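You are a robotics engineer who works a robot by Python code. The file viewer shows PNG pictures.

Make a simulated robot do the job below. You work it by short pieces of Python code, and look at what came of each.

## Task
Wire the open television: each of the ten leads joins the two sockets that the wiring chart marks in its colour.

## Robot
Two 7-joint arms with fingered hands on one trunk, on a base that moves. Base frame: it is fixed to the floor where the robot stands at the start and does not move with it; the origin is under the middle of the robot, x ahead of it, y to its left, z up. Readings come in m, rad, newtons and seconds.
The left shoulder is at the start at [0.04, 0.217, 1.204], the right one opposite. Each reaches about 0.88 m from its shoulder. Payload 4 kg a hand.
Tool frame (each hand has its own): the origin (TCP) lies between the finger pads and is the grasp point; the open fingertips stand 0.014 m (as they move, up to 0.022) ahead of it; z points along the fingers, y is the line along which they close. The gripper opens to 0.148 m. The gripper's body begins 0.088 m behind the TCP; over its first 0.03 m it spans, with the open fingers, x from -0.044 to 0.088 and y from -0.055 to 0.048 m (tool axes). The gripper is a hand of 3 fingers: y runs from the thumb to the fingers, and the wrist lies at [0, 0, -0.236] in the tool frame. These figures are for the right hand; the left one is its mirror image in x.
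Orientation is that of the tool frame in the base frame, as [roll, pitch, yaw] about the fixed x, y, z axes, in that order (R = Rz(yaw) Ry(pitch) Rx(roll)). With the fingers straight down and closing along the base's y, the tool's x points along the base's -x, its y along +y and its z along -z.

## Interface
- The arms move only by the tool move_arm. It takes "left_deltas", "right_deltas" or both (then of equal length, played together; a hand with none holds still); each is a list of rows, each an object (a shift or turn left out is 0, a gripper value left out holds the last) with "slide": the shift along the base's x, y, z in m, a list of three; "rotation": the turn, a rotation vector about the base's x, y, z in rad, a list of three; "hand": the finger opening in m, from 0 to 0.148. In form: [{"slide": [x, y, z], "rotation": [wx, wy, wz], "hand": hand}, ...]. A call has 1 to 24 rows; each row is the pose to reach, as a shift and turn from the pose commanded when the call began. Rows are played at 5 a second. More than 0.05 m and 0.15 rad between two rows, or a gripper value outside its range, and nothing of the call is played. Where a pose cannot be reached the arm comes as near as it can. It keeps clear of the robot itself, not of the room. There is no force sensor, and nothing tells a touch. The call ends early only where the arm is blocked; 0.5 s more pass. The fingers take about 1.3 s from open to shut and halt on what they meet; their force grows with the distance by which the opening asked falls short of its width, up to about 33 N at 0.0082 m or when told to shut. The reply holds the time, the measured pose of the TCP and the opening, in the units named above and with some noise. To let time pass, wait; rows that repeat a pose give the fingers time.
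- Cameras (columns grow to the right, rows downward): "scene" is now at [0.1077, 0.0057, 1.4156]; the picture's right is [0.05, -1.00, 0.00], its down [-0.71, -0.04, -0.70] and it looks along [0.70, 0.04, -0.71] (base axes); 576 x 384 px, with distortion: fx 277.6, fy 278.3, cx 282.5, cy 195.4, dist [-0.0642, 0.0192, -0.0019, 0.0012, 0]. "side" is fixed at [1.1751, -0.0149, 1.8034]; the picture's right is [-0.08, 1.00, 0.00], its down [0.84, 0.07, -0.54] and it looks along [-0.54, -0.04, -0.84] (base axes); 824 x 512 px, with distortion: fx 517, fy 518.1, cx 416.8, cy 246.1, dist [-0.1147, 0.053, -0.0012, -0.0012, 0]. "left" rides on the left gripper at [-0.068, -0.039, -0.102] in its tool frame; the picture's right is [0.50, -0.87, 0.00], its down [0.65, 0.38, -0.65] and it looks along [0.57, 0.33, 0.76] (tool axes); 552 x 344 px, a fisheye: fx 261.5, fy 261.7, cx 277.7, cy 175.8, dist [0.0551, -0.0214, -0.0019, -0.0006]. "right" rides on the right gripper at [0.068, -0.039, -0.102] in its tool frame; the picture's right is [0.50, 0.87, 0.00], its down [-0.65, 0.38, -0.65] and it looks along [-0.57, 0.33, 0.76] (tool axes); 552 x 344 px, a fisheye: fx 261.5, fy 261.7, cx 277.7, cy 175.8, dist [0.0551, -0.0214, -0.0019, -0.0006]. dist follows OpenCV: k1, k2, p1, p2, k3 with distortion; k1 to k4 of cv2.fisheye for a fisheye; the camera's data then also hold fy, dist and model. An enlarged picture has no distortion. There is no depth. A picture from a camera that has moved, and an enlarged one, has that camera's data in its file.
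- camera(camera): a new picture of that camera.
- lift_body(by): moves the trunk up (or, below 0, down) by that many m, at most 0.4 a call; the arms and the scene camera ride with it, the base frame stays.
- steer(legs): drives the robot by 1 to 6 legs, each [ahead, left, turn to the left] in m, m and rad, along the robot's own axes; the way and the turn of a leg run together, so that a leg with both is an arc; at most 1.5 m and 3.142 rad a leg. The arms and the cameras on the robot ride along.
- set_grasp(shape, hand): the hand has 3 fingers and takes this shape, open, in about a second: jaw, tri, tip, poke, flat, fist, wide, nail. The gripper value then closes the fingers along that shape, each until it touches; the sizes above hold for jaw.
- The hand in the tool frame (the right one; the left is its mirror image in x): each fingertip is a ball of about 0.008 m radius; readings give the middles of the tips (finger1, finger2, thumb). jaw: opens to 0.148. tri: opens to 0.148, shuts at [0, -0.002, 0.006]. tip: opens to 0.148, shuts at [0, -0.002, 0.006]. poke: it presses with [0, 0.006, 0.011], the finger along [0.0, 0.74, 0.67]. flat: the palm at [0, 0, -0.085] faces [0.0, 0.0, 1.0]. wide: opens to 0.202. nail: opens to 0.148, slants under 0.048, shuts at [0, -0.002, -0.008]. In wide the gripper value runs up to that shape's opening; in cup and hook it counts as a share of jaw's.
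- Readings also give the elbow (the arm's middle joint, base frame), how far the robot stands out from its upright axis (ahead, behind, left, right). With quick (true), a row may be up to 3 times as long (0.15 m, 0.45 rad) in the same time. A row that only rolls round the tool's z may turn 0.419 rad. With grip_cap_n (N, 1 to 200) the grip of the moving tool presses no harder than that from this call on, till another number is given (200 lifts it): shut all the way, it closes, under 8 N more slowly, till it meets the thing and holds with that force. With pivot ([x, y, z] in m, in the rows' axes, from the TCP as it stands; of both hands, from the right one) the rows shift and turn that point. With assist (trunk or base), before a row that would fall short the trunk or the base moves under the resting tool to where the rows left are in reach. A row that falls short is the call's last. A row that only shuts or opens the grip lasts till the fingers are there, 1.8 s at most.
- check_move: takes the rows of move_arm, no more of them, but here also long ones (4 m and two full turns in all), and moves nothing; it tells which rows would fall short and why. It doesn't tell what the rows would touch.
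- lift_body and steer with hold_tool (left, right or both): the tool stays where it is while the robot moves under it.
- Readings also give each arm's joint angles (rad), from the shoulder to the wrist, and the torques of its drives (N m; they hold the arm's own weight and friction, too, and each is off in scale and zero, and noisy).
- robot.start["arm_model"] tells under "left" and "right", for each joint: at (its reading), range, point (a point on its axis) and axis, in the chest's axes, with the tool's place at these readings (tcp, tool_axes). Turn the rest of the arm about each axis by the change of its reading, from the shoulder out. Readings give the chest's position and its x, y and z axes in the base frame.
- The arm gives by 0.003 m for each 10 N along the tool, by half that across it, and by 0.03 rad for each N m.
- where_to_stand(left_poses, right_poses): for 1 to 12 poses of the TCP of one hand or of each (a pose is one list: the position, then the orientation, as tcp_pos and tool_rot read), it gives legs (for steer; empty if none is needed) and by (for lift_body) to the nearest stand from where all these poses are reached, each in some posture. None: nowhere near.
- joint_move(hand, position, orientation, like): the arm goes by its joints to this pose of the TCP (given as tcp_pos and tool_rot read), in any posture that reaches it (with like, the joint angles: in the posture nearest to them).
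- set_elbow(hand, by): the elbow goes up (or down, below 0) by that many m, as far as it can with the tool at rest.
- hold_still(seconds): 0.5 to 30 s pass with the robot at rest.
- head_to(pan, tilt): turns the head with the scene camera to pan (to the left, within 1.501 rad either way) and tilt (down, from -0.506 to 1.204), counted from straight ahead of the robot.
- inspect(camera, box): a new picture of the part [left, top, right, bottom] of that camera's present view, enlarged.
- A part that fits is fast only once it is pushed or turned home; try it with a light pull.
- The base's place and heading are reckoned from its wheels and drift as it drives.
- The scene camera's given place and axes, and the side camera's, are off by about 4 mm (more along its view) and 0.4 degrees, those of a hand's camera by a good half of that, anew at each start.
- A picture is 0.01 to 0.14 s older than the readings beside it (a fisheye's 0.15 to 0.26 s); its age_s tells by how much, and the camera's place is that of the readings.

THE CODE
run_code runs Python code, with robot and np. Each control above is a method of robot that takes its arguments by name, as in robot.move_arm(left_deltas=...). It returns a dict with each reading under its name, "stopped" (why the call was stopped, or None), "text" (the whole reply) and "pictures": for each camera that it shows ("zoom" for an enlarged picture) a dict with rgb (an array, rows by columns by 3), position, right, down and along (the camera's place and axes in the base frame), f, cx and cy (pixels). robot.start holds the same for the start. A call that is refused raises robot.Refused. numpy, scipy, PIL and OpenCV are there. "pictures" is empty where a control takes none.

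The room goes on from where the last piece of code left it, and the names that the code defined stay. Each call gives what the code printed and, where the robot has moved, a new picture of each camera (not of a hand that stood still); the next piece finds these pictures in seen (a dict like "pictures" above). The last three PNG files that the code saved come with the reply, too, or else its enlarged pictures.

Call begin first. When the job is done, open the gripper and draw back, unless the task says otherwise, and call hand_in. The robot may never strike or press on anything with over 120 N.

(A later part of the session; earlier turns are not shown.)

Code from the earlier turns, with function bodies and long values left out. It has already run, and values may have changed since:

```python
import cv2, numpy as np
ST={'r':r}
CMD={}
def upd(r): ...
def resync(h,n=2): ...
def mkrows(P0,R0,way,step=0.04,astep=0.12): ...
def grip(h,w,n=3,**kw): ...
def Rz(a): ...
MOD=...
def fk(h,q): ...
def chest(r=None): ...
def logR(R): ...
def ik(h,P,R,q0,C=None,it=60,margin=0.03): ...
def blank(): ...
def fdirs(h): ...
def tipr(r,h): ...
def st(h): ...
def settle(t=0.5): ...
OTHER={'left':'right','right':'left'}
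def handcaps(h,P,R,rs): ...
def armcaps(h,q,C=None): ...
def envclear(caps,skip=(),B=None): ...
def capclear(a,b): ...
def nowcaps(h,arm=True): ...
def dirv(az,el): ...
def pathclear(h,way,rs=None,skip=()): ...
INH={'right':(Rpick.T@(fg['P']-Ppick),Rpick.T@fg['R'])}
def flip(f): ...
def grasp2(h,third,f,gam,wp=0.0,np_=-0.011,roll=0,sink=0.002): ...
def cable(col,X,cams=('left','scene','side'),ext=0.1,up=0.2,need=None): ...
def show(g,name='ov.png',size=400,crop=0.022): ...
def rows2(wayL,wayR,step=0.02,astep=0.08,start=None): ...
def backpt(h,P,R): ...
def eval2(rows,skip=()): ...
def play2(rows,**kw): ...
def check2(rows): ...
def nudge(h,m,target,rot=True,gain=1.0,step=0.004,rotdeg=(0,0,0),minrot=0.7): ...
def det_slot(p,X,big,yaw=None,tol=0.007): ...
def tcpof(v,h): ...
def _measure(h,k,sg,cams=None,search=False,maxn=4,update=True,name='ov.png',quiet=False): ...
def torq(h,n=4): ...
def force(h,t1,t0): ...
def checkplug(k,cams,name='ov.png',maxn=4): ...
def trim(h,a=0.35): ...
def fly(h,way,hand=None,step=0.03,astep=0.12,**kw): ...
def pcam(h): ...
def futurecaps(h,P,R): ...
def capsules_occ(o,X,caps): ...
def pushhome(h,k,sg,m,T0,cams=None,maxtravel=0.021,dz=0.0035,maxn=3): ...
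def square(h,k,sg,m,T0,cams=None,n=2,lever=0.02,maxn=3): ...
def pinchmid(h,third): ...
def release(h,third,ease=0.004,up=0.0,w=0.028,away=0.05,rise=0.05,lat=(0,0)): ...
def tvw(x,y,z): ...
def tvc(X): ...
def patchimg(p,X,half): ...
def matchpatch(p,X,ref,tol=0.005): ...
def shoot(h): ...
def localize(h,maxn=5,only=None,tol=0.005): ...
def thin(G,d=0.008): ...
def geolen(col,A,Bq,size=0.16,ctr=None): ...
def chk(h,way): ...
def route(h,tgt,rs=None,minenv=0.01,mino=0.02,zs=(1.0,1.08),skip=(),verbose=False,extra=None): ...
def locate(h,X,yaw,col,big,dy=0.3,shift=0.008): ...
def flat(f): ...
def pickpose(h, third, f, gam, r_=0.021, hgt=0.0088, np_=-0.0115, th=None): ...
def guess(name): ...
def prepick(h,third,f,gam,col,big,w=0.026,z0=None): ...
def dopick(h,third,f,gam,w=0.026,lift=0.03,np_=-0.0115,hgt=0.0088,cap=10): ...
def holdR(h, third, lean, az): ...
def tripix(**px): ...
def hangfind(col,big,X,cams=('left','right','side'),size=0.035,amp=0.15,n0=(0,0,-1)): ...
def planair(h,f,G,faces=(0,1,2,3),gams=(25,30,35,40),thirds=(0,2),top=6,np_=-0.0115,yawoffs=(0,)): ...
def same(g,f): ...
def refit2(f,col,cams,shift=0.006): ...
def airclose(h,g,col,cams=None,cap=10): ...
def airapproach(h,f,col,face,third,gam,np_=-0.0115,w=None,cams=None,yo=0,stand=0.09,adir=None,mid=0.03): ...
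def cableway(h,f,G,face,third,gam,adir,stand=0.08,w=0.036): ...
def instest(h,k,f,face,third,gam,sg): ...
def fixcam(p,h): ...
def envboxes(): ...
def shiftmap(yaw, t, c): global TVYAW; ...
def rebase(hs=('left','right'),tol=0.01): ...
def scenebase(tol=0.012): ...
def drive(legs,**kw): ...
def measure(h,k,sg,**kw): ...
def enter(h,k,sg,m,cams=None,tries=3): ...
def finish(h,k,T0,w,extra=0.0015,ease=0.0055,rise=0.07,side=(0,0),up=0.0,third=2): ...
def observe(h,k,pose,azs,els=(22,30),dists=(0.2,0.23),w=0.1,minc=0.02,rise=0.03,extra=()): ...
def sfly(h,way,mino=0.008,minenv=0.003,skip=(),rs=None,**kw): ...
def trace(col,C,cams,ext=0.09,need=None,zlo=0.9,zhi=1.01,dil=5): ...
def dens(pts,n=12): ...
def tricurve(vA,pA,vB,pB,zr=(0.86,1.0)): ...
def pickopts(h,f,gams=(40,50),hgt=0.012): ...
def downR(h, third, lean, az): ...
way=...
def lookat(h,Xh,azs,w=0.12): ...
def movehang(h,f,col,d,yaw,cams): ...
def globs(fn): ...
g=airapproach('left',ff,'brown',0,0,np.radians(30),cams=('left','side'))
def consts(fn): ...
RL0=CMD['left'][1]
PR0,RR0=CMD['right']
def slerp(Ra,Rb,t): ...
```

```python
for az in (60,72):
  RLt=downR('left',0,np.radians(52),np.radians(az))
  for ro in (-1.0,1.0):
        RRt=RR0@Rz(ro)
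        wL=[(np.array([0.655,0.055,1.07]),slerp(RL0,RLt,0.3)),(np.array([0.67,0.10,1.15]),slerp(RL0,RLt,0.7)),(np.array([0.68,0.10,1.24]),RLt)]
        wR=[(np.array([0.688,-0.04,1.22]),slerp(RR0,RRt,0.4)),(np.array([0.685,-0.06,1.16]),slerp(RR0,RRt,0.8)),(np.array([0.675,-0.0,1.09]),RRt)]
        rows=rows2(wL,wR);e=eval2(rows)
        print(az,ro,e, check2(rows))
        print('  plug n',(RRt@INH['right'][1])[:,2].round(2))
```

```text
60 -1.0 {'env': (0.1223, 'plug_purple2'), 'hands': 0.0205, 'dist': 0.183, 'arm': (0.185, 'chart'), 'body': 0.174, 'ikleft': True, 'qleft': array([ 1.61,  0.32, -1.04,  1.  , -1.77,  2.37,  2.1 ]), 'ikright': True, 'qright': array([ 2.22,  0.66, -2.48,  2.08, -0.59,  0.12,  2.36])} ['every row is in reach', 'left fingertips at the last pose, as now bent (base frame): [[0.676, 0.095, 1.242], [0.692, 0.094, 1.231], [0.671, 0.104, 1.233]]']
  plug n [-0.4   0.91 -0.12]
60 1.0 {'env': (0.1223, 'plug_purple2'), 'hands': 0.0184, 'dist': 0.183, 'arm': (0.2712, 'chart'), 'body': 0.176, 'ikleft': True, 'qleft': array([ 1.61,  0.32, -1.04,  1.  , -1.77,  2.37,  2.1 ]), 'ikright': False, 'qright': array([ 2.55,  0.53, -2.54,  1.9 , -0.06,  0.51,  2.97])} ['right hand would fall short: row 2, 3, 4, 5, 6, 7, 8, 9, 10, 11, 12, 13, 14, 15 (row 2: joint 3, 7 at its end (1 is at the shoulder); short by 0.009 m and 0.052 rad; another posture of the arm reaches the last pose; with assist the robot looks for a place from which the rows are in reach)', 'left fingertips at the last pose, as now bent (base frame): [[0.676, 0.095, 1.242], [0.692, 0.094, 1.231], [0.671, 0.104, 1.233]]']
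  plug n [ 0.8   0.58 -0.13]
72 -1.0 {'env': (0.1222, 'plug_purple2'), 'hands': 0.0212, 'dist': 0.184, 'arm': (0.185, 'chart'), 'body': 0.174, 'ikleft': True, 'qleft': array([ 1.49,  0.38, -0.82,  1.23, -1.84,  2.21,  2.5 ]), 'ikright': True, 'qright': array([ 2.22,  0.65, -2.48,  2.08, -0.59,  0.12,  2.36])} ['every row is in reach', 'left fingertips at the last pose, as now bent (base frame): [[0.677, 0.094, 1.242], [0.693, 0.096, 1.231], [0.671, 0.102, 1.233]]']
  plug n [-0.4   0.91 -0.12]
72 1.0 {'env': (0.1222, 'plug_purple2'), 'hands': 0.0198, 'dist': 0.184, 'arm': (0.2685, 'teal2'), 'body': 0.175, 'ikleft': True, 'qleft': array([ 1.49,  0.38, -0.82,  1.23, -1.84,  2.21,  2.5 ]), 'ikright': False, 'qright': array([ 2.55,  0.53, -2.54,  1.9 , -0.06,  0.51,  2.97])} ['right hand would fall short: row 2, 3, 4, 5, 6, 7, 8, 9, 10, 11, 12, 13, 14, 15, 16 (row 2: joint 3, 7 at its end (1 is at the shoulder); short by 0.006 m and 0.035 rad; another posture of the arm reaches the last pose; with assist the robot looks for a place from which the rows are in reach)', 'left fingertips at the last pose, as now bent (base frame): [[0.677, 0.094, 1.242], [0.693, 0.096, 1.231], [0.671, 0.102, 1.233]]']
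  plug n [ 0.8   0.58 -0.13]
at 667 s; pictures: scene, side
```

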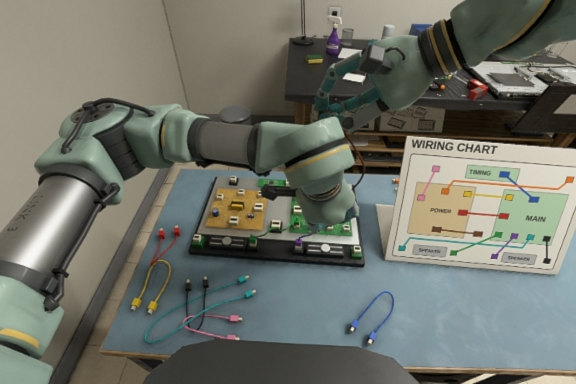

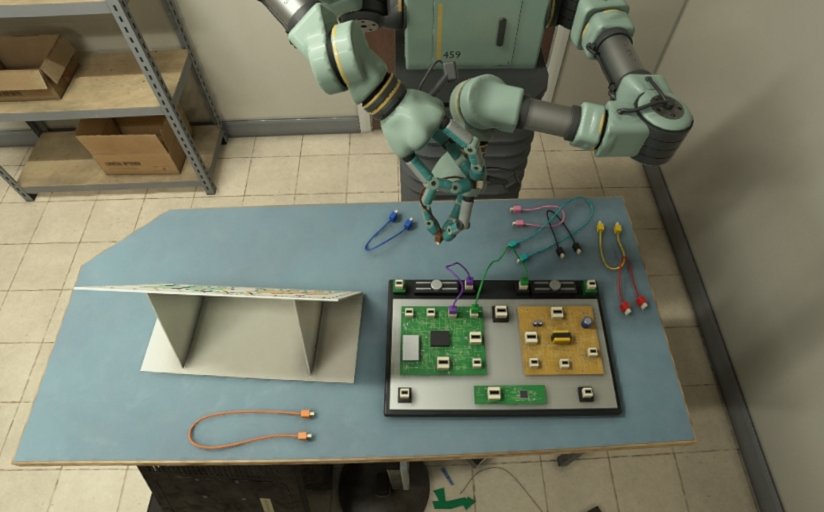

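```python
def leadlen(pl,pr,r=0.022):
    a=backpt('left',*pl);b=backpt('right',*pr);d=b-a;L=np.linalg.norm(d);u=d/L
    ea=-(pl[1]@INH['left'][1])[:,2];eb=-(pr[1]@INH['right'][1])[:,2]
    t1=np.arccos(np.clip(ea@u,-1,1));t2=np.arccos(np.clip(-eb@u,-1,1))
    return L+r*(t1-np.sin(t1))+r*(t2-np.sin(t2))
RLt=downR('left',0,np.radians(52),np.radians(70))
for ro in (-2.0,-2.6):
    wL=[(np.array([0.655,0.055,1.08]),slerp(RL0,RLt,0.3)),(np.array([0.67,0.085,1.16]),slerp(RL0,RLt,0.7)),(np.array([0.68,0.09,1.24]),RLt)]
    wR=[(np.array([0.685,-0.02,1.21]),RR0@Rz(ro*0.2)),(np.array([0.68,-0.02,1.16]),RR0@Rz(ro*0.6)),(np.array([0.67,0.03,1.09]),RR0@Rz(ro))]
    rows=rows2(wL,wR);print(type(rows),len(rows),type(rows[0]),rows[0].keys() if isinstance(rows[0],dict) else len(rows[0]))
    print(ro,eval2(rows));print([round(leadlen(r['left'],r['right']),3) for r in rows[::2]])
    print('  plug n',(wR[-1][1]@INH['right'][1])[:,2].round(2))
blank()
```

```text
<class 'list'> 29 <class 'dict'> dict_keys(['left', 'right'])
-2.0 {'env': (0.1235, 'plug_purple2'), 'hands': 0.0126, 'dist': 0.181, 'arm': (0.1885, 'chart'), 'body': 0.177, 'ikleft': True, 'qleft': array([ 1.5 ,  0.35, -0.84,  1.2 , -1.84,  2.22,  2.47]), 'ikright': True, 'qright': array([ 2.2 ,  0.58, -2.45,  2.09, -1.01,  0.06,  1.87])}
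[np.float64(0.188), np.float64(0.173), np.float64(0.165), np.float64(0.166), np.float64(0.166), np.float64(0.163), np.float64(0.165), np.float64(0.174), np.float64(0.183), np.float64(0.188), np.float64(0.18), np.float64(0.177), np.float64(0.176), np.float64(0.18), np.float64(0.191)]
  plug n [-0.57  0.48 -0.67]
<class 'list'> 35 <class 'dict'> dict_keys(['left', 'right'])
-2.6 {'env': (0.1131, 'chart'), 'hands': 0.0133, 'dist': 0.181, 'arm': (0.1886, 'chart'), 'body': 0.177, 'ikleft': True, 'qleft': array([ 1.5 ,  0.35, -0.84,  1.2 , -1.84,  2.22,  2.47]), 'ikright': True, 'qright': array([ 2.18,  0.6 , -2.41,  2.09, -1.28,  0.1 ,  1.51])}
[np.float64(0.188), np.float64(0.173), np.float64(0.166), np.float64(0.167), np.float64(0.169), np.float64(0.166), np.float64(0.167), np.float64(0.171), np.float64(0.175), np.float64(0.176), np.float64(0.176), np.float64(0.168), np.float64(0.163), np.float64(0.162), np.float64(0.162), np.float64(0.164), np.float64(0.17), np.float64(0.18)]
  plug n [-0.34  0.2  -0.92]
at 667 s; pictures: blank.png
```

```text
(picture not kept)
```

```python
ro=-2.6
wL=[(np.array([0.655,0.06,1.08]),slerp(RL0,RLt,0.3)),(np.array([0.67,0.09,1.16]),slerp(RL0,RLt,0.7)),(np.array([0.68,0.09,1.24]),RLt)]
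wR=[(np.array([0.685,-0.025,1.21]),RR0@Rz(ro*0.2)),(np.array([0.68,-0.025,1.16]),RR0@Rz(ro*0.6)),(np.array([0.665,0.035,1.08]),RR0@Rz(ro))]
rows=rows2(wL,wR,step=0.012,astep=0.07);e=eval2(rows);print(e,max(leadlen(r['left'],r['right']) for r in rows));c=check2(rows);print(c[0])
if e['hands']>0.012 and c[0].startswith('every'):
    print(play2(rows));settle(0.5);st('left');st('right')
```

```text
{'env': (0.1142, 'chart'), 'hands': 0.0155, 'dist': 0.183, 'arm': (0.188, 'chart'), 'body': 0.175, 'ikleft': True, 'qleft': array([ 1.5 ,  0.35, -0.84,  1.2 , -1.83,  2.22,  2.47]), 'ikright': True, 'qright': array([ 2.22,  0.52, -2.52,  2.1 , -1.24, -0.04,  1.57])} 0.19003020998607664
every row is in reach
True
left tcp [0.6799, 0.0906, 1.2411] q [1.513, 0.36, -0.85, 1.229, -1.801, 2.189, 2.501] elbow [0.536, 0.3757, 1.2338] w 0.0069 tips r [0.0036 0.0145 0.0106]
right tcp [0.6643, 0.0352, 1.0806] q [2.248, 0.511, -2.546, 2.128, -1.185, -0.073, 1.539] elbow [0.5301, -0.3329, 1.417] w 0.0156 tips r [0.0078 0.0125 0.0144]
at 678 s; pictures: scene, right, left, side
```

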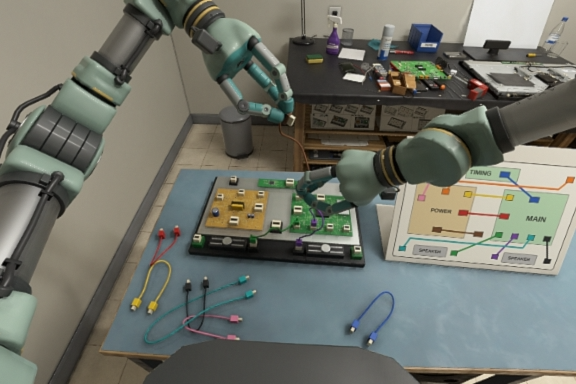

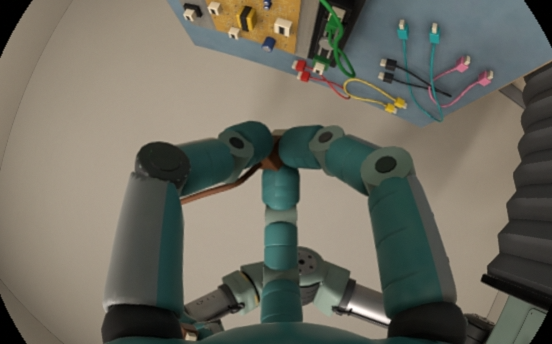

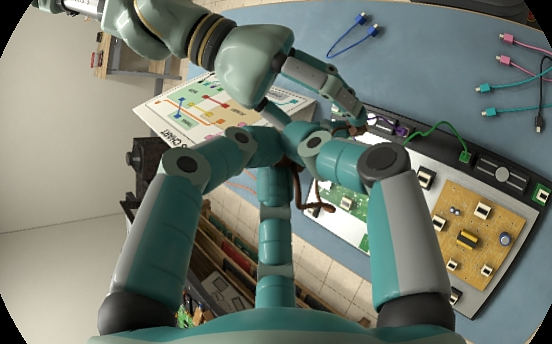

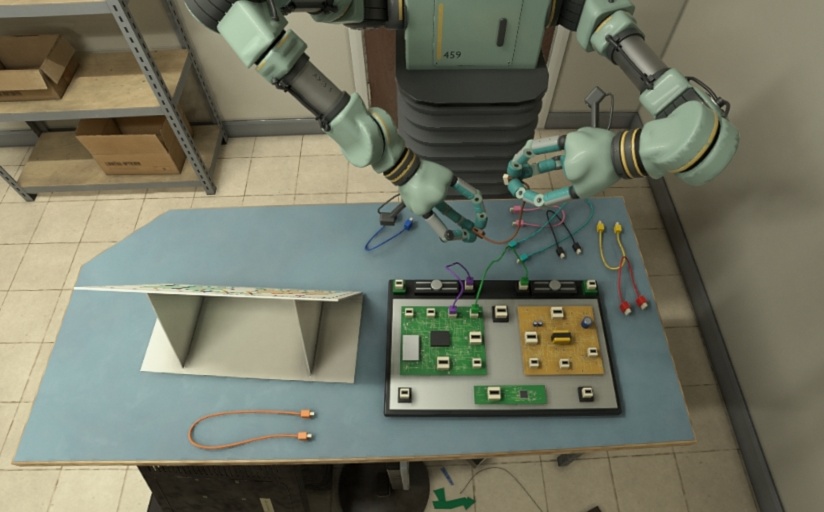

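```python
grip('right',0.07,n=4,grip_cap_n=10)
INH.pop('right',None)
Pc,Rc=CMD['right']
sfly('right',[(Pc-0.04*Rc[:,2]+np.array([0,-0.03,0]),Rc)],step=0.012)
grip('right',0.12,n=2);settle(2.5)
print(consts(hangfind));print(consts(cable));print(consts(airapproach))
```

```text
[('hangfind', ('view', 'findfree', 'hangRs', 'print', 'desc', 'ravel', 'show'), [None, 0.007, ('Xc', 'shift'), 'views', 'offs', 1000, 330, ('size',)])]
[('cable', ('view', 'max', 'carve'), [None, 0, 0.4, 0.6, 0.01, 5, 0.002, ('dil', 'res', 'need')])]
[('airapproach', ('OTHER', 'Rz', 'np', 'pi', 'array', 'linalg', 'norm', 'grip', 'route', 'fly', 'settle', 'trim', 'refit2', 'go', 'range', 'tcpof', 'TR', 'ST', 'T', 'print', 'round', 'abs', 'CMD', 'show'), [None, 'D', 2, 0.022, 'R', 1, 10, ('n', 'grip_cap_n'), 0.026, (1.05,), ('rs', 'zs'), 0.02, ('step',), 1.0, 0.5, 0.006, 0.4, 3, 'views', 0, 'r', 1000, 'pinch error (side, out, down)', 2.5, 1.6, 'inl', 0.7, 'n', 0.004, 330, ('size',), 'e']), ('pose', ('dict', 'Rz', 'grasp2', 'np', 'pi'), [None, 'R', 'views', 0, 'h', 'P', 0.5, 'offs', 2, ('np_', 'roll')])]
at 687 s; pictures: scene, right, side
```

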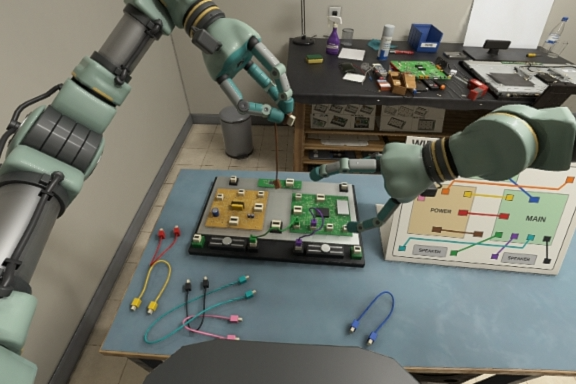

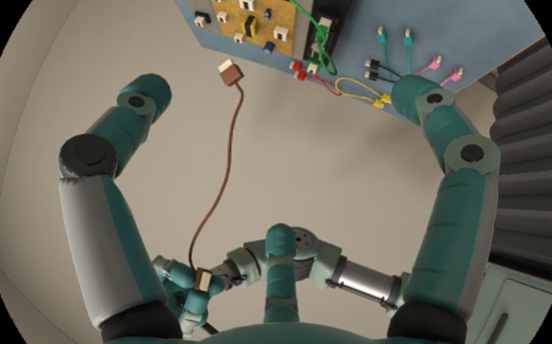

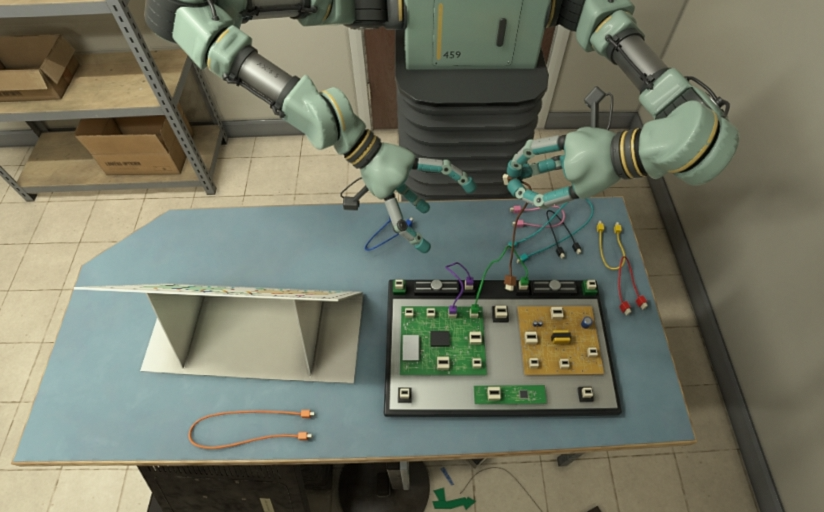

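```python
X=tripix(side=(510,282),right=(231,73),scene=(277,184));print(X)
X=X[0] if isinstance(X,tuple) else X
ff=hangfind('brown',True,X,cams=('right','side'),amp=0.6,n0=(0.45,0,-0.89))
```

```text
tri [0.7343 0.1088 1.0247] [0.5 0.6 0.4]
[0.7343 0.1088 1.0247]
P [0.7386 0.1084 1.0216] n [ 0.7946 -0.0403 -0.6058] w [-0.5653 -0.4132 -0.7139] inl 209/238 rms 0.048 [-0.184   0.4212  0.195   0.1843 -0.4222 -0.1937]
at 687 s; pictures: ov.png
```

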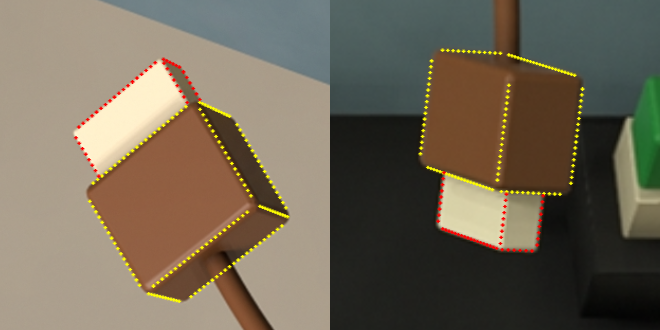

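```python
G=thin(cable('brown',ff['P'],cams=('right','side','scene'),ext=0.1,up=0.22));print(G[np.argsort(G[:,2])].round(3))
o=planair('right',ff,G,faces=(0,1,2,3),gams=(15,22,30),top=14)
blank()
```

```text
[[0.733 0.11  1.017]
 [0.727 0.112 1.019]
 [0.737 0.105 1.02 ]
 [0.738 0.116 1.02 ]
 [0.731 0.104 1.02 ]
 [0.739 0.111 1.024]
 [0.732 0.113 1.024]
 [0.724 0.109 1.025]
 [0.739 0.117 1.026]
 [0.735 0.104 1.027]
 [0.727 0.102 1.027]
 [0.742 0.114 1.029]
 [0.729 0.11  1.03 ]
 [0.739 0.108 1.03 ]
 [0.734 0.115 1.032]
 [0.722 0.108 1.035]
 [0.73  0.104 1.035]
 [0.73  0.112 1.036]
 [0.735 0.108 1.036]
 [0.715 0.107 1.041]
 [0.711 0.105 1.05 ]
 [0.71  0.105 1.06 ]
 [0.709 0.105 1.066]
 [0.709 0.103 1.085]
 [0.706 0.103 1.09 ]
 [0.703 0.103 1.099]
 [0.699 0.101 1.108]
 [0.699 0.101 1.116]
 [0.695 0.101 1.122]
 [0.694 0.101 1.136]
 [0.694 0.101 1.148]
 [0.695 0.101 1.157]
 [0.696 0.102 1.165]
 [0.697 0.102 1.172]
 [0.7   0.103 1.18 ]
 [0.701 0.104 1.188]
 [0.702 0.105 1.196]
 [0.683 0.077 1.228]
 [0.68  0.076 1.231]]
{'face': 0, 'third': 0, 'gam': 15, 'yo': 0, 'az': -144, 'cable': 0.019, 'other': 0.109, 'mg': np.float64(0.49), 'q7': np.float64(0.3), 'q6': np.float64(-2.36)}
{'face': 0, 'third': 0, 'gam': 22, 'yo': 0, 'az': -144, 'cable': 0.018, 'other': 0.124, 'mg': np.float64(0.49), 'q7': np.float64(0.14), 'q6': np.float64(-2.37)}
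{'face': 0, 'third': 0, 'gam': 30, 'yo': 0, 'az': -144, 'cable': 0.017, 'other': 0.14, 'mg': np.float64(0.5), 'q7': np.float64(0.0), 'q6': np.float64(-2.26)}
{'face': 0, 'third': 2, 'gam': 15, 'yo': 0, 'az': -144, 'cable': 0.019, 'other': 0.109, 'mg': np.float64(0.49), 'q7': np.float64(2.4), 'q6': np.float64(-2.36)}
{'face': 0, 'third': 2, 'gam': 22, 'yo': 0, 'az': -144, 'cable': 0.018, 'other': 0.124, 'mg': np.float64(0.49), 'q7': np.float64(2.24), 'q6': np.float64(-2.37)}
{'face': 0, 'third': 2, 'gam': 30, 'yo': 0, 'az': -144, 'cable': 0.017, 'other': 0.14, 'mg': np.float64(0.5), 'q7': np.float64(2.1), 'q6': np.float64(-2.26)}
{'face': 1, 'third': 0, 'gam': 15, 'yo': 0, 'az': 104, 'cable': 0.013, 'other': 0.072, 'mg': np.float64(0.03), 'q7': np.float64(1.95), 'q6': np.float64(-1.8)}
{'face': 1, 'third': 0, 'gam': 22, 'yo': 0, 'az': 104, 'cable': 0.017, 'other': 0.059, 'mg': np.float64(0.03), 'q7': np.float64(2.03), 'q6': np.float64(-2.11)}
{'face': 1, 'third': 0, 'gam': 30, 'yo': 0, 'az': 104, 'cable': 0.021, 'other': 0.05, 'mg': np.float64(0.03), 'q7': np.float64(2.19), 'q6': np.float64(-2.54)}
{'face': 1, 'third': 2, 'gam': 15, 'yo': 0, 'az': 104, 'cable': 0.013, 'other': 0.072, 'mg': np.float64(0.03), 'q7': np.float64(-0.22), 'q6': np.float64(1.8)}
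{'face': 1, 'third': 2, 'gam': 22, 'yo': 0, 'az': 104, 'cable': 0.017, 'other': 0.059, 'mg': np.float64(0.03), 'q7': np.float64(-0.47), 'q6': np.float64(2.11)}
{'face': 1, 'third': 2, 'gam': 30, 'yo': 0, 'az': 104, 'cable': 0.021, 'other': 0.05, 'mg': np.float64(0.03), 'q7': np.float64(-2.0), 'q6': np.float64(-2.55)}
{'face': 3, 'third': 0, 'gam': 15, 'yo': 0, 'az': -76, 'cable': 0.007, 'other': 0.034, 'mg': np.float64(0.52), 'q7': np.float64(-1.53), 'q6': np.float64(-1.48)}
{'face': 3, 'third': 0, 'gam': 22, 'yo': 0, 'az': -76, 'cable': -0.002, 'other': 0.042, 'mg': np.float64(0.4), 'q7': np.float64(-1.57), 'q6': np.float64(-1.18)}
{'face': 3, 'third': 0, 'gam': 30, 'yo': 0, 'az': -76, 'cable': -0.009, 'other': 0.054, 'mg': np.float64(0.27), 'q7': np.float64(-1.58), 'q6': np.float64(-0.86)}
{'face': 3, 'third': 2, 'gam': 15, 'yo': 0, 'az': -76, 'cable': 0.007, 'other': 0.054, 'mg': np.float64(0.52), 'q7': np.float64(0.57), 'q6': np.float64(-1.48)}
{'face': 3, 'third': 2, 'gam': 22, 'yo': 0, 'az': -76, 'cable': -0.002, 'other': 0.052, 'mg': np.float64(0.4), 'q7': np.float64(0.52), 'q6': np.float64(-1.18)}
{'face': 3, 'third': 2, 'gam': 30, 'yo': 0, 'az': -76, 'cable': -0.009, 'other': 0.055, 'mg': np.float64(0.27), 'q7': np.float64(0.52), 'q6': np.float64(-0.86)}
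at 687 s; pictures: blank.png
```

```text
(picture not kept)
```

```python
print(consts(cableway))
for face,third,gam in ((3,0,10),(3,2,10),(3,2,15),(1,0,15),(1,2,15)):
    Pg,Rg=grasp2('right',third,ff,np.radians(gam),np_=-0.0115,roll=face*np.pi/2)[:2]
    print(face,third,gam,Rg[:,2].round(2))
    try: print('   ',cableway('right',ff,G,face,third,np.radians(gam),Rg[:,2],w=0.042))
    except Exception as ex: print(ex)
    for sg in (1,-1): instest('right','brown2',ff,face,third,np.radians(gam),sg)
blank()
```

```text
[('cableway', ('np', 'linalg', 'norm', 'grasp2', 'pi', 'array', 'arange', 'round', 'capclear', 'handcaps'), [None, 'P', 1, ('axis',), 0.03, 0.002, -0.0115, 2, ('np_', 'roll'), 0, 1e-06, 0.01, 0.008, 3])]
3 0 10 [ 0.74  0.12 -0.66]
    [-0.0, 0.002, -0.003, -0.009, -0.013, -0.018, -0.022, -0.029, -0.036]
brown2 1 third az -176 (0.0067, 'plug_green1') [ 1.92 -0.21 -2.53  1.39 -1.24  0.79  2.11]
brown2 -1 third az 4 (0.0071, 'plug_green1') [ 1.58 -0.17 -2.12  0.71 -1.48  1.62 -1.79]
3 2 10 [ 0.74  0.12 -0.66]
    [0.008, 0.002, -0.003, -0.009, -0.013, -0.018, -0.022, -0.029, -0.036]
brown2 1 third az -176 (0.0067, 'plug_green1') [ 1.84 -0.12 -2.36  1.38 -1.51  0.96 -2.03]
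brown2 -1 third az 4 (0.0071, 'plug_green1') [ 1.65 -0.22 -2.38  0.71 -1.15  1.51  0.28]
3 2 15 [ 0.71  0.2  -0.68]
    [0.007, 0.001, -0.004, -0.01, -0.014, -0.018, -0.023, -0.029, -0.035]
brown2 1 third az -176 (0.007, 'plug_green1') [ 1.89 -0.15 -2.43  1.47 -1.59  0.85 -1.83]
brown2 -1 third az 4 (0.0071, 'plug_green1') [ 1.53 -0.31 -2.43  0.36 -1.19  1.8   0.  ]
1 0 15 [ 0.82 -0.27 -0.49]
    [0.013, 0.012, 0.011, 0.01, 0.01, 0.003, -0.005, -0.012, -0.019]
brown2 1 third az 4 (0.0071, 'plug_green1') [ 1.5  -0.28 -2.16  0.36 -1.49  1.85 -2.08]
brown2 -1 third az -176 (0.007, 'plug_green1') [ 1.93 -0.2  -2.51  1.47 -1.47  0.75  2.36]
1 2 15 [ 0.82 -0.27 -0.49]
    [0.013, 0.012, 0.011, 0.01, 0.01, 0.003, -0.005, -0.012, -0.019]
brown2 1 third az 4 (0.0071, 'plug_green1') [ 1.53 -0.31 -2.43  0.36 -1.19  1.8   0.  ]
brown2 -1 third az -176 (0.007, 'plug_green1') [ 1.89 -0.15 -2.43  1.47 -1.59  0.85 -1.83]
at 687 s; pictures: blank.png
```

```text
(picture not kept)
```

```python
def bestadir(h,f,G,face,third,gam,w=0.045,top=3):
    out=[]
    for az in np.radians(np.arange(0,360,20)):
        for el in np.radians((-60,-40,-20,0,20)):
            a=np.array([np.cos(az)*np.cos(el),np.sin(az)*np.cos(el),np.sin(el)])
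            Rg=grasp2(h,third,f,gam,np_=-0.0115,roll=face*np.pi/2)[1]
            if a@Rg[:,2]<0.3: continue
            c=cableway(h,f,G,face,third,gam,a,w=w)
            out.append((min(c),np.mean(c),round(np.degrees(az)),round(np.degrees(el)),round(float(a@Rg[:,2]),2),a,c))
    out.sort(key=lambda x:-(x[0]+0.2*x[1]+0.004*x[4]))
    for o in out[:top]: print('   ',o[2:5],o[6])
    return out[0][5]
for face,third,gam in ((3,0,8),(3,2,8),(3,2,15),(1,0,15),(1,2,15)):
    print(face,third,gam);bestadir('right',ff,G,face,third,np.radians(gam))
blank()
```

```text
3 0 8
    (240, -60, 0.34) [-0.004, -0.001, 0.003, 0.007, 0.006, 0.004, 0.006, 0.009, 0.015]
    (260, -60, 0.45) [-0.004, -0.0, 0.005, 0.007, 0.003, -0.0, -0.003, -0.0, 0.008]
    (300, -40, 0.65) [-0.004, 0.003, 0.003, -0.003, -0.004, -0.005, 0.001, 0.009, 0.016]
3 2 8
    (140, -60, 0.3) [0.009, 0.014, 0.02, 0.025, 0.032, 0.035, 0.037, 0.042, 0.046]
    (120, -60, 0.41) [0.009, 0.012, 0.017, 0.022, 0.027, 0.029, 0.03, 0.031, 0.034]
    (100, -60, 0.54) [0.009, 0.011, 0.014, 0.017, 0.021, 0.023, 0.022, 0.022, 0.024]
3 2 15
    (140, -60, 0.38) [0.007, 0.01, 0.015, 0.02, 0.025, 0.032, 0.038, 0.042, 0.046]
    (120, -60, 0.49) [0.007, 0.009, 0.012, 0.016, 0.02, 0.025, 0.029, 0.032, 0.035]
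    (100, -60, 0.62) [0.007, 0.007, 0.009, 0.011, 0.014, 0.017, 0.019, 0.021, 0.024]
1 0 15
    (60, -40, 0.45) [0.014, 0.02, 0.026, 0.034, 0.04, 0.046, 0.051, 0.056, 0.063]
    (40, -40, 0.67) [0.014, 0.019, 0.024, 0.03, 0.036, 0.038, 0.04, 0.042, 0.044]
    (40, -60, 0.66) [0.014, 0.016, 0.02, 0.023, 0.026, 0.03, 0.032, 0.035, 0.04]
1 2 15
    (60, -40, 0.45) [0.014, 0.02, 0.026, 0.034, 0.04, 0.046, 0.051, 0.056, 0.063]
    (40, -40, 0.67) [0.014, 0.019, 0.024, 0.03, 0.036, 0.038, 0.04, 0.042, 0.044]
    (40, -60, 0.66) [0.014, 0.016, 0.02, 0.023, 0.026, 0.03, 0.032, 0.035, 0.04]
at 687 s; pictures: blank.png
```

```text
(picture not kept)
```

```python
def cableclear(h,way,G,f,rs=0.035):
    Gc=[(g,g,0.002) for g in G if np.linalg.norm(g-f['P'])>0.0]
    rows=mkrows(*CMD[h],way,step=0.01,astep=0.08)
    return np.round([capclear(handcaps(h,r[0],r[1],[rs]*3),Gc) for r in rows[::2]],3)
gam=np.radians(12);ad=dirv(np.radians(115),np.radians(-58));print(ad)
Pg,Rg=grasp2('right',2,ff,gam,np_=-0.0115,roll=3*np.pi/2)[:2]
Ps=Pg-0.06*ad
way=route('right',(Ps,Rg),rs=0.03,zs=(1.05,));print([w[0].round(3) for w in way])
print(cableclear('right',way,G,ff,0.03))
print(cableway('right',ff,G,3,2,gam,ad,stand=0.06,w=0.042))
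blank()
```

```text
[-0.224   0.4803  0.848 ]
no route
Traceback (most recent call last):
  File "code125", line 8, in <module>
    way=route('right',(Ps,Rg),rs=0.03,zs=(1.05,));print([w[0].round(3) for w in way])
                                                                                ^^^
TypeError: 'NoneType' object is not iterable
at 687 s; pictures: none, as the robot has not moved
```

```python
ad=dirv(np.radians(115),np.radians(58));print(ad)
Ps=Pg-0.06*ad
way=route('right',(Ps,Rg),rs=0.03,zs=(1.05,));print([w[0].round(3) for w in way])
print(cableclear('right',way,G,ff,0.03))
print(cableway('right',ff,G,3,2,gam,ad,stand=0.06,w=0.042))
blank()
```

```text
[-0.224   0.4803 -0.848 ]
no route
Traceback (most recent call last):
  File "code126", line 3, in <module>
    way=route('right',(Ps,Rg),rs=0.03,zs=(1.05,));print([w[0].round(3) for w in way])
                                                                                ^^^
TypeError: 'NoneType' object is not iterable
at 687 s; pictures: none, as the robot has not moved
```

```python
print(consts(route))
print(pathclear('right',[(Ps,Rg)],rs=0.03));print(chk('right',[(Ps,Rg)]))
for s in (0,0.02,0.04,0.06):
    print(s,capclear(handcaps('right',Pg-s*ad,Rg,[0.03]*3),nowcaps('left')))
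st('right');print(np.degrees(np.linalg.norm(logR(Rg@CMD['right'][1].T))))
blank()
```

```text
[('route', ('CMD', 'np', 'array', 'float', 'logR', 'T', 'r_', 'max', 'append', 'Rz', 'Rot', 'align_vectors', 'as_matrix', 'envclear', 'nowcaps', 'capclear', 'OTHER', 'pathclear', 'print', 'len', 'min', 'chk', 'startswith'), [None, 0, 1, 2, (2.1, -2.1), (0, 0, -1), 3, False, 'ik', 'env', 0.002, 'other', 'arm', 0.0, 'every', 'route', 'no route'])]
{'ik': True, 'env': (0.1313, 'chart'), 'other': 0.0172, 'arm': (0.2201, 'chart'), 'q': array([ 2.02,  0.19, -2.08,  2.01, -2.64,  1.42,  2.85])}
every row is in reach
0 0.05426879879369486
0.02 0.04252392237077401
0.04 0.02848302789520605
0.06 0.01717206480901822
right tcp [0.6567, -0.025, 1.1061] q [2.21, 0.84, -2.342, 2.173, -1.229, 0.309, 1.262] elbow [0.4921, -0.4295, 1.3725] w 0.1192 tips r [0.0674 0.0683 0.068 ]
53.07527558147125
at 687 s; pictures: scene, side, blank.png
```

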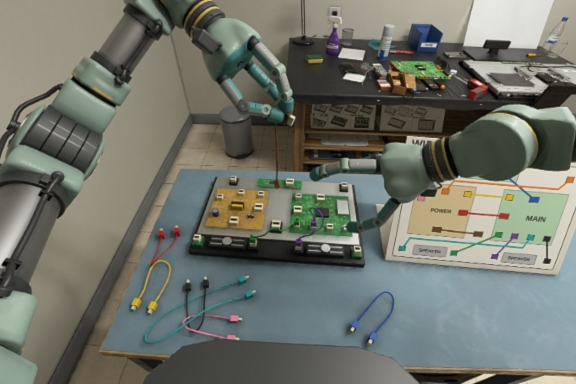

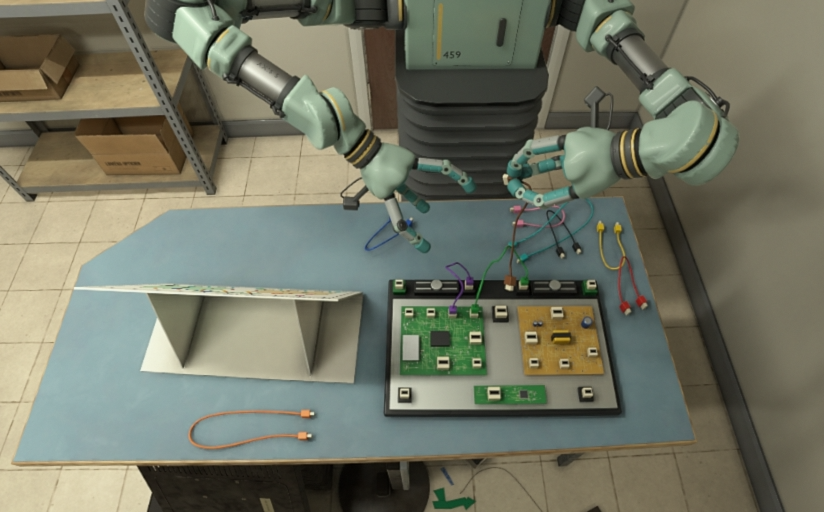

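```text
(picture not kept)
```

```python
print(consts(fk),consts(ik),consts(pathclear))
q=np.array(ST['r']['right_joint angles']);q1=q.copy();q1[5]=-0.45;q1[4]=-0.9;q1[6]=0.9
o=fk('right',q1);print(type(o),len(o),[np.shape(x) for x in o])
print(MOD['right']['rng'].round(2) if isinstance(MOD,dict) else MOD)
```

```text
[('fk', ('MOD', 'np', 'eye', 'zeros', 'range', 'append', 'rodr', 'array'), [None, 3, 7, 'pt', 'ax', 'at', 'tcp', 'R'])] [('ik', ('chest', 'T', 'np', 'array', 'float', 'MOD', 'range', 'fk', 'r_', 'logR', 'linalg', 'norm', 'vstack', 'cross', 'ones', 'bool', 'solve', 'eye', 'any', 'min', 'abs', 'max', 'clip'), [None, 'rng', 0, 1, 0.25, 0.0003, True, 7, 3, 0.0004, 6, 0.4, 1e-12, False])] [('pathclear', ('TR', 'ST', 'mkrows', 'nowcaps', 'OTHER', 'envboxes', 'tipr', 'ikpath', 'zip', 'handcaps', 'min', 'envclear', 'capclear', 'armcaps', 'dict', 'round', 'np'), [None, 'r', 0.03, 0.15, (9, ''), 9, ('B',), 4, -1, 2, ('ik', 'env', 'other', 'arm', 'q')])]
<class 'tuple'> 4 [(3,), (3, 3), (7, 3), (7, 3)]
[[-1.15  2.97]
 [-0.4   2.57]
 [-2.57  2.57]
 [ 0.03  2.51]
 [-2.86  2.86]
 [-2.86  2.86]
 [-3.    3.  ]]
at 687 s; pictures: none, as the robot has not moved
```

```python
Pc,Rc=CMD['right'];R1=Rc@fk('right',q)[1].T@fk('right',q1)[1];print(R1[:,2].round(2))
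grip('right',0.05,n=2)
P1=Pc+np.array([0.0,0.0,0.0])
Pm=Ps+np.array([0.01,-0.09,0.0])
way=[(P1+np.array([0.01,0.02,0.03]),R1),(Pm,Rg)]
print(pathclear('right',way[:1],rs=0.033));print(pathclear('right',way,rs=0.033));print(cableclear('right',way,G,ff,0.033));print(chk('right',way))
blank()
```

```text
[ 0.45  0.89 -0.07]
{'ik': True, 'env': (0.0996, 'chart'), 'other': 0.0964, 'arm': (0.1819, 'chartbk'), 'q': array([ 1.94,  0.89, -2.4 ,  2.3 , -0.88, -0.69,  0.69])}
{'ik': True, 'env': (0.0913, 'chart'), 'other': 0.0813, 'arm': (0.1819, 'chartbk'), 'q': array([ 2.27,  0.25, -2.48,  2.16,  1.03, -1.04,  0.62])}
[0.098 0.096 0.094 0.092 0.09  0.085 0.078 0.075 0.071 0.069 0.071 0.071 0.077]
every row is in reach
at 689 s; pictures: scene, right, side, blank.png
```

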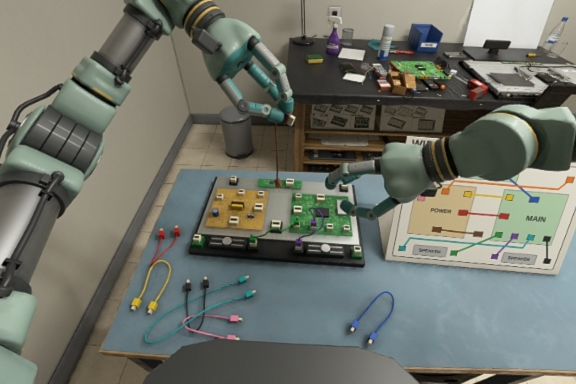

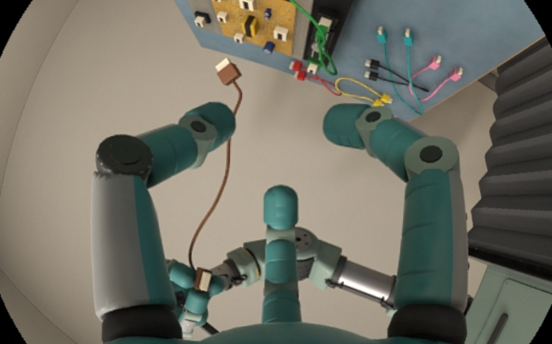

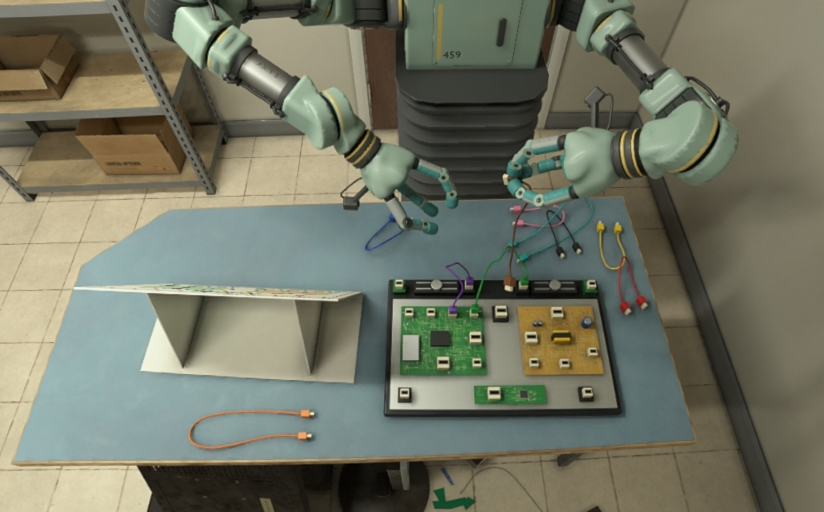

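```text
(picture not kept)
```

```python
sfly('right',way,step=0.02,astep=0.1);settle(1.0);st('right')
ff=refit2(ff,'brown',('right','side'),shift=0.008);show(ff,size=330)
G=thin(cable('brown',ff['P'],cams=('right','side','scene'),ext=0.1,up=0.22))
Pg,Rg=grasp2('right',2,ff,gam,np_=-0.0115,roll=3*np.pi/2)[:2];Ps=Pg-0.05*ad
print(cableway('right',ff,G,3,2,gam,ad,stand=0.05,w=0.042));print(cableclear('right',[(Ps,Rg)],G,ff,0.03),pathclear('right',[(Ps,Rg)],rs=0.03))
```

```text
!! right None ['right hand out of reach, approached as far as the arm can: row 5 (row 5: joint 5 at its end (1 is at the shoulder); short by 0.008 m and 0.105 rad)']
right tcp [0.6957, -0.009, 1.1185] q [0.641, 0.641, -0.541, 2.421, -2.873, 1.323, 1.323] elbow [0.4649, -0.3816, 1.0062] w 0.0504 tips r [0.0313 0.0324 0.033 ]
P [0.7423 0.1064 1.0231] n [ 0.8065 -0.0846 -0.5852] w [-0.5658 -0.3975 -0.7224] inl 208/238 rms 0.046 [-0.3  1.1  0.4  0.3 -1.1 -0.4]
[0.006, 0.009, 0.013, 0.017, 0.022, 0.028]
[ 0.067  0.046  0.029  0.012  0.001 -0.006] {'ik': False, 'env': (0.1254, 'chart'), 'other': 0.0813, 'arm': (0.1362, 'table'), 'q': array([ 0.87,  0.73, -0.79,  2.33, -2.83,  1.29,  1.55])}
at 695 s; pictures: scene, right, side, ov.png
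```

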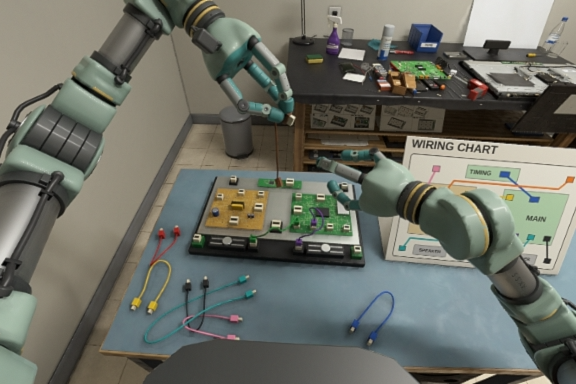

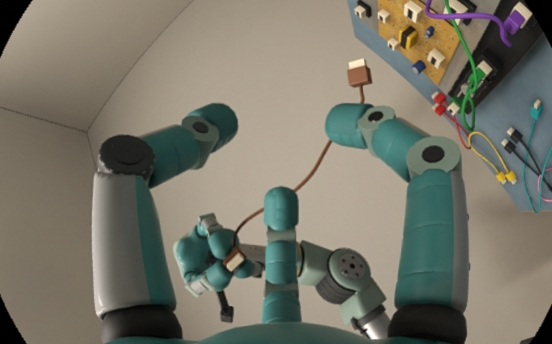

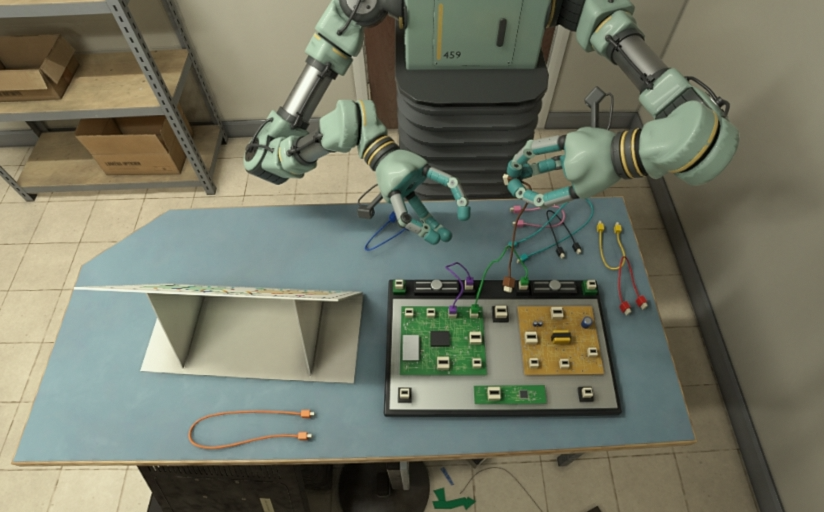

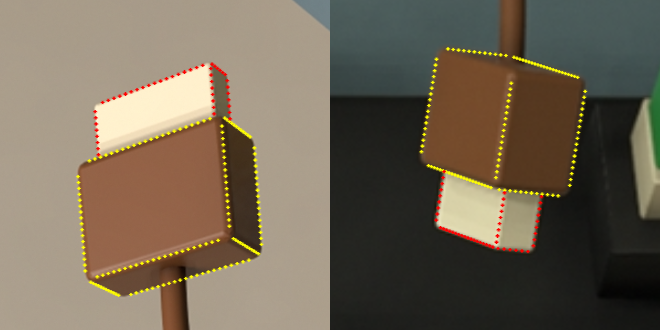

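```python
resync('right')
r=upd(robot.set_elbow(hand='right',by=0.4));resync('right');st('right')
def jsim(h,qa,qb,rs=None,n=20,G=None):
    C=chest();out=dict(env=(9,''),other=9,arm=(9,''),cable=9);B=envboxes();oc=nowcaps(OTHER[h]);rs=tipr(ST['r'],h) if rs is None else [rs]*3
    for t in np.linspace(0,1,n):
        q=qa+(qb-qa)*t;p,R=fk(h,q)[:2];P=C[0]+C[1]@p;R=C[1]@R
        hc=handcaps(h,P,R,rs);ac=armcaps(h,q)
        out['env']=min(out['env'],envclear(hc,B=B));out['arm']=min(out['arm'],envclear(ac,B=B));out['other']=min(out['other'],round(capclear(hc+ac,oc),3))
        if G is not None: out['cable']=min(out['cable'],round(capclear(hc,[(g,g,0.002) for g in G]),3))
    return out
C=chest();q=np.array(ST['r']['right_joint angles']);p,R=fk('right',q)[:2];print(C[0]+C[1]@p,np.round(C[1]@R-CMD['right'][1],2))
o=ik('right',Pm,Rg,np.array([2.1,0.3,-2.3,2.1,0.9,-1.1,0.5]));print(o)
blank()
```

```text
right tcp [0.6957, -0.009, 1.1185] q [0.641, 0.641, -0.541, 2.421, -2.873, 1.323, 1.323] elbow [0.4649, -0.3816, 1.0062] w 0.0504 tips r [0.0313 0.0324 0.033 ]
[ 0.6899 -0.0124  1.1218] [[ 0.    0.    0.  ]
 [ 0.    0.    0.  ]
 [-0.   -0.    0.01]]
(array([ 2.1891,  0.2937, -2.3585,  2.1554,  1.1338, -1.2265,  0.6016]), True)
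at 698 s; pictures: scene, side, blank.png
```

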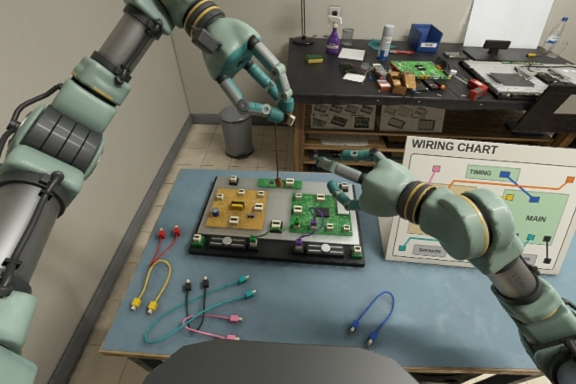

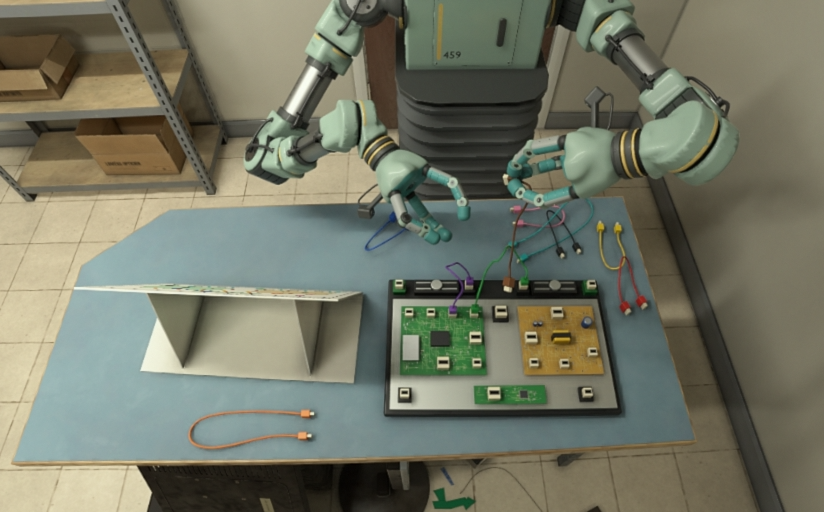

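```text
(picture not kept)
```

```python
print(r['text'][-300:])
qt=o[0]
print(jsim('right',q,qt,G=G))
for t in np.linspace(0,1,6):
    p,R=fk('right',q+(qt-q)*t)[:2];print((C[0]+C[1]@p).round(3),(C[1]@R)[:,2].round(2))
way=[(P1+np.array([0.01,0.02,0.03]),R1)]
print(chk('right',way),pathclear('right',way))
blank()
```

```text
m can: row 1
trunk travel left (down, up): [-0.405, 0.1]
robot x, y, heading: [0.1815, 0.015, 0.112]
stands out: [0.642, 0.276, 0.404, 0.5]
chest position: [0.1852, 0.0125, 1.234]
chest axes: [[0.9941, 0.1079, -0.0046], [-0.1079, 0.9942, 0.0004], [0.0046, 0.0001, 1.0]]
head pan, tilt: [0.052, 0.791]
{'env': (0.0925, 'chart'), 'other': 0.042, 'arm': (0.0776, 'table'), 'cable': 0.004}
[ 0.69  -0.012  1.122] [ 0.67  0.7  -0.26]
[0.528 0.126 1.173] [-0.04  0.99 -0.14]
[0.436 0.164 1.232] [-0.4   0.91  0.06]
[0.479 0.212 1.227] [-0.21  0.98  0.04]
[0.62  0.189 1.13 ] [ 0.33  0.87 -0.38]
[ 0.752 -0.019  1.085] [ 0.75  0.11 -0.65]
every row is in reach {'ik': True, 'env': (0.0996, 'chart'), 'other': 0.0923, 'arm': (0.0736, 'table'), 'q': array([ 0.55,  0.76, -0.52,  2.3 , -2.25,  0.74,  0.96])}
at 698 s; pictures: scene, side, blank.png
```

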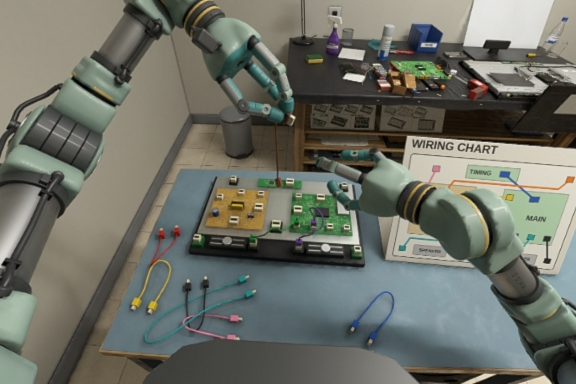

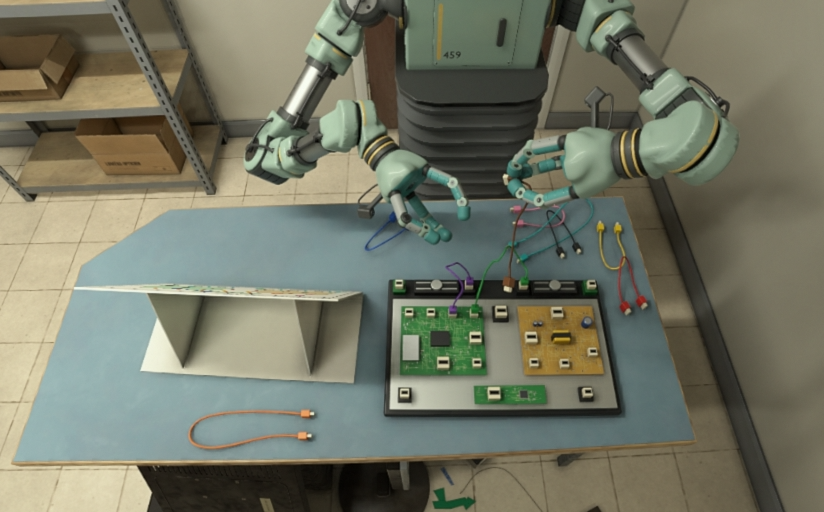

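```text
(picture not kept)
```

```python
way=[(P1+np.array([0.01,0.02,0.05]),R1)]
sfly('right',way,step=0.015,astep=0.06);st('right')
r=upd(robot.set_elbow(hand='right',by=0.35));resync('right');st('right');print(r['text'][:200] if r['stopped'] else '')
```

```text
right tcp [0.6678, -0.0065, 1.1552] q [0.585, 0.756, -0.461, 2.334, -2.253, 0.831, 0.983] elbow [0.4419, -0.4182, 1.0199] w 0.0504 tips r [0.0313 0.0324 0.033 ]
right tcp [0.6675, -0.0068, 1.1555] q [1.121, 1.056, -1.246, 2.334, -2.808, 0.339, 1.96] elbow [0.4646, -0.4822, 1.1577] w 0.0504 tips r [0.0313 0.0324 0.033 ]
at 703 s; pictures: scene, right, side
```

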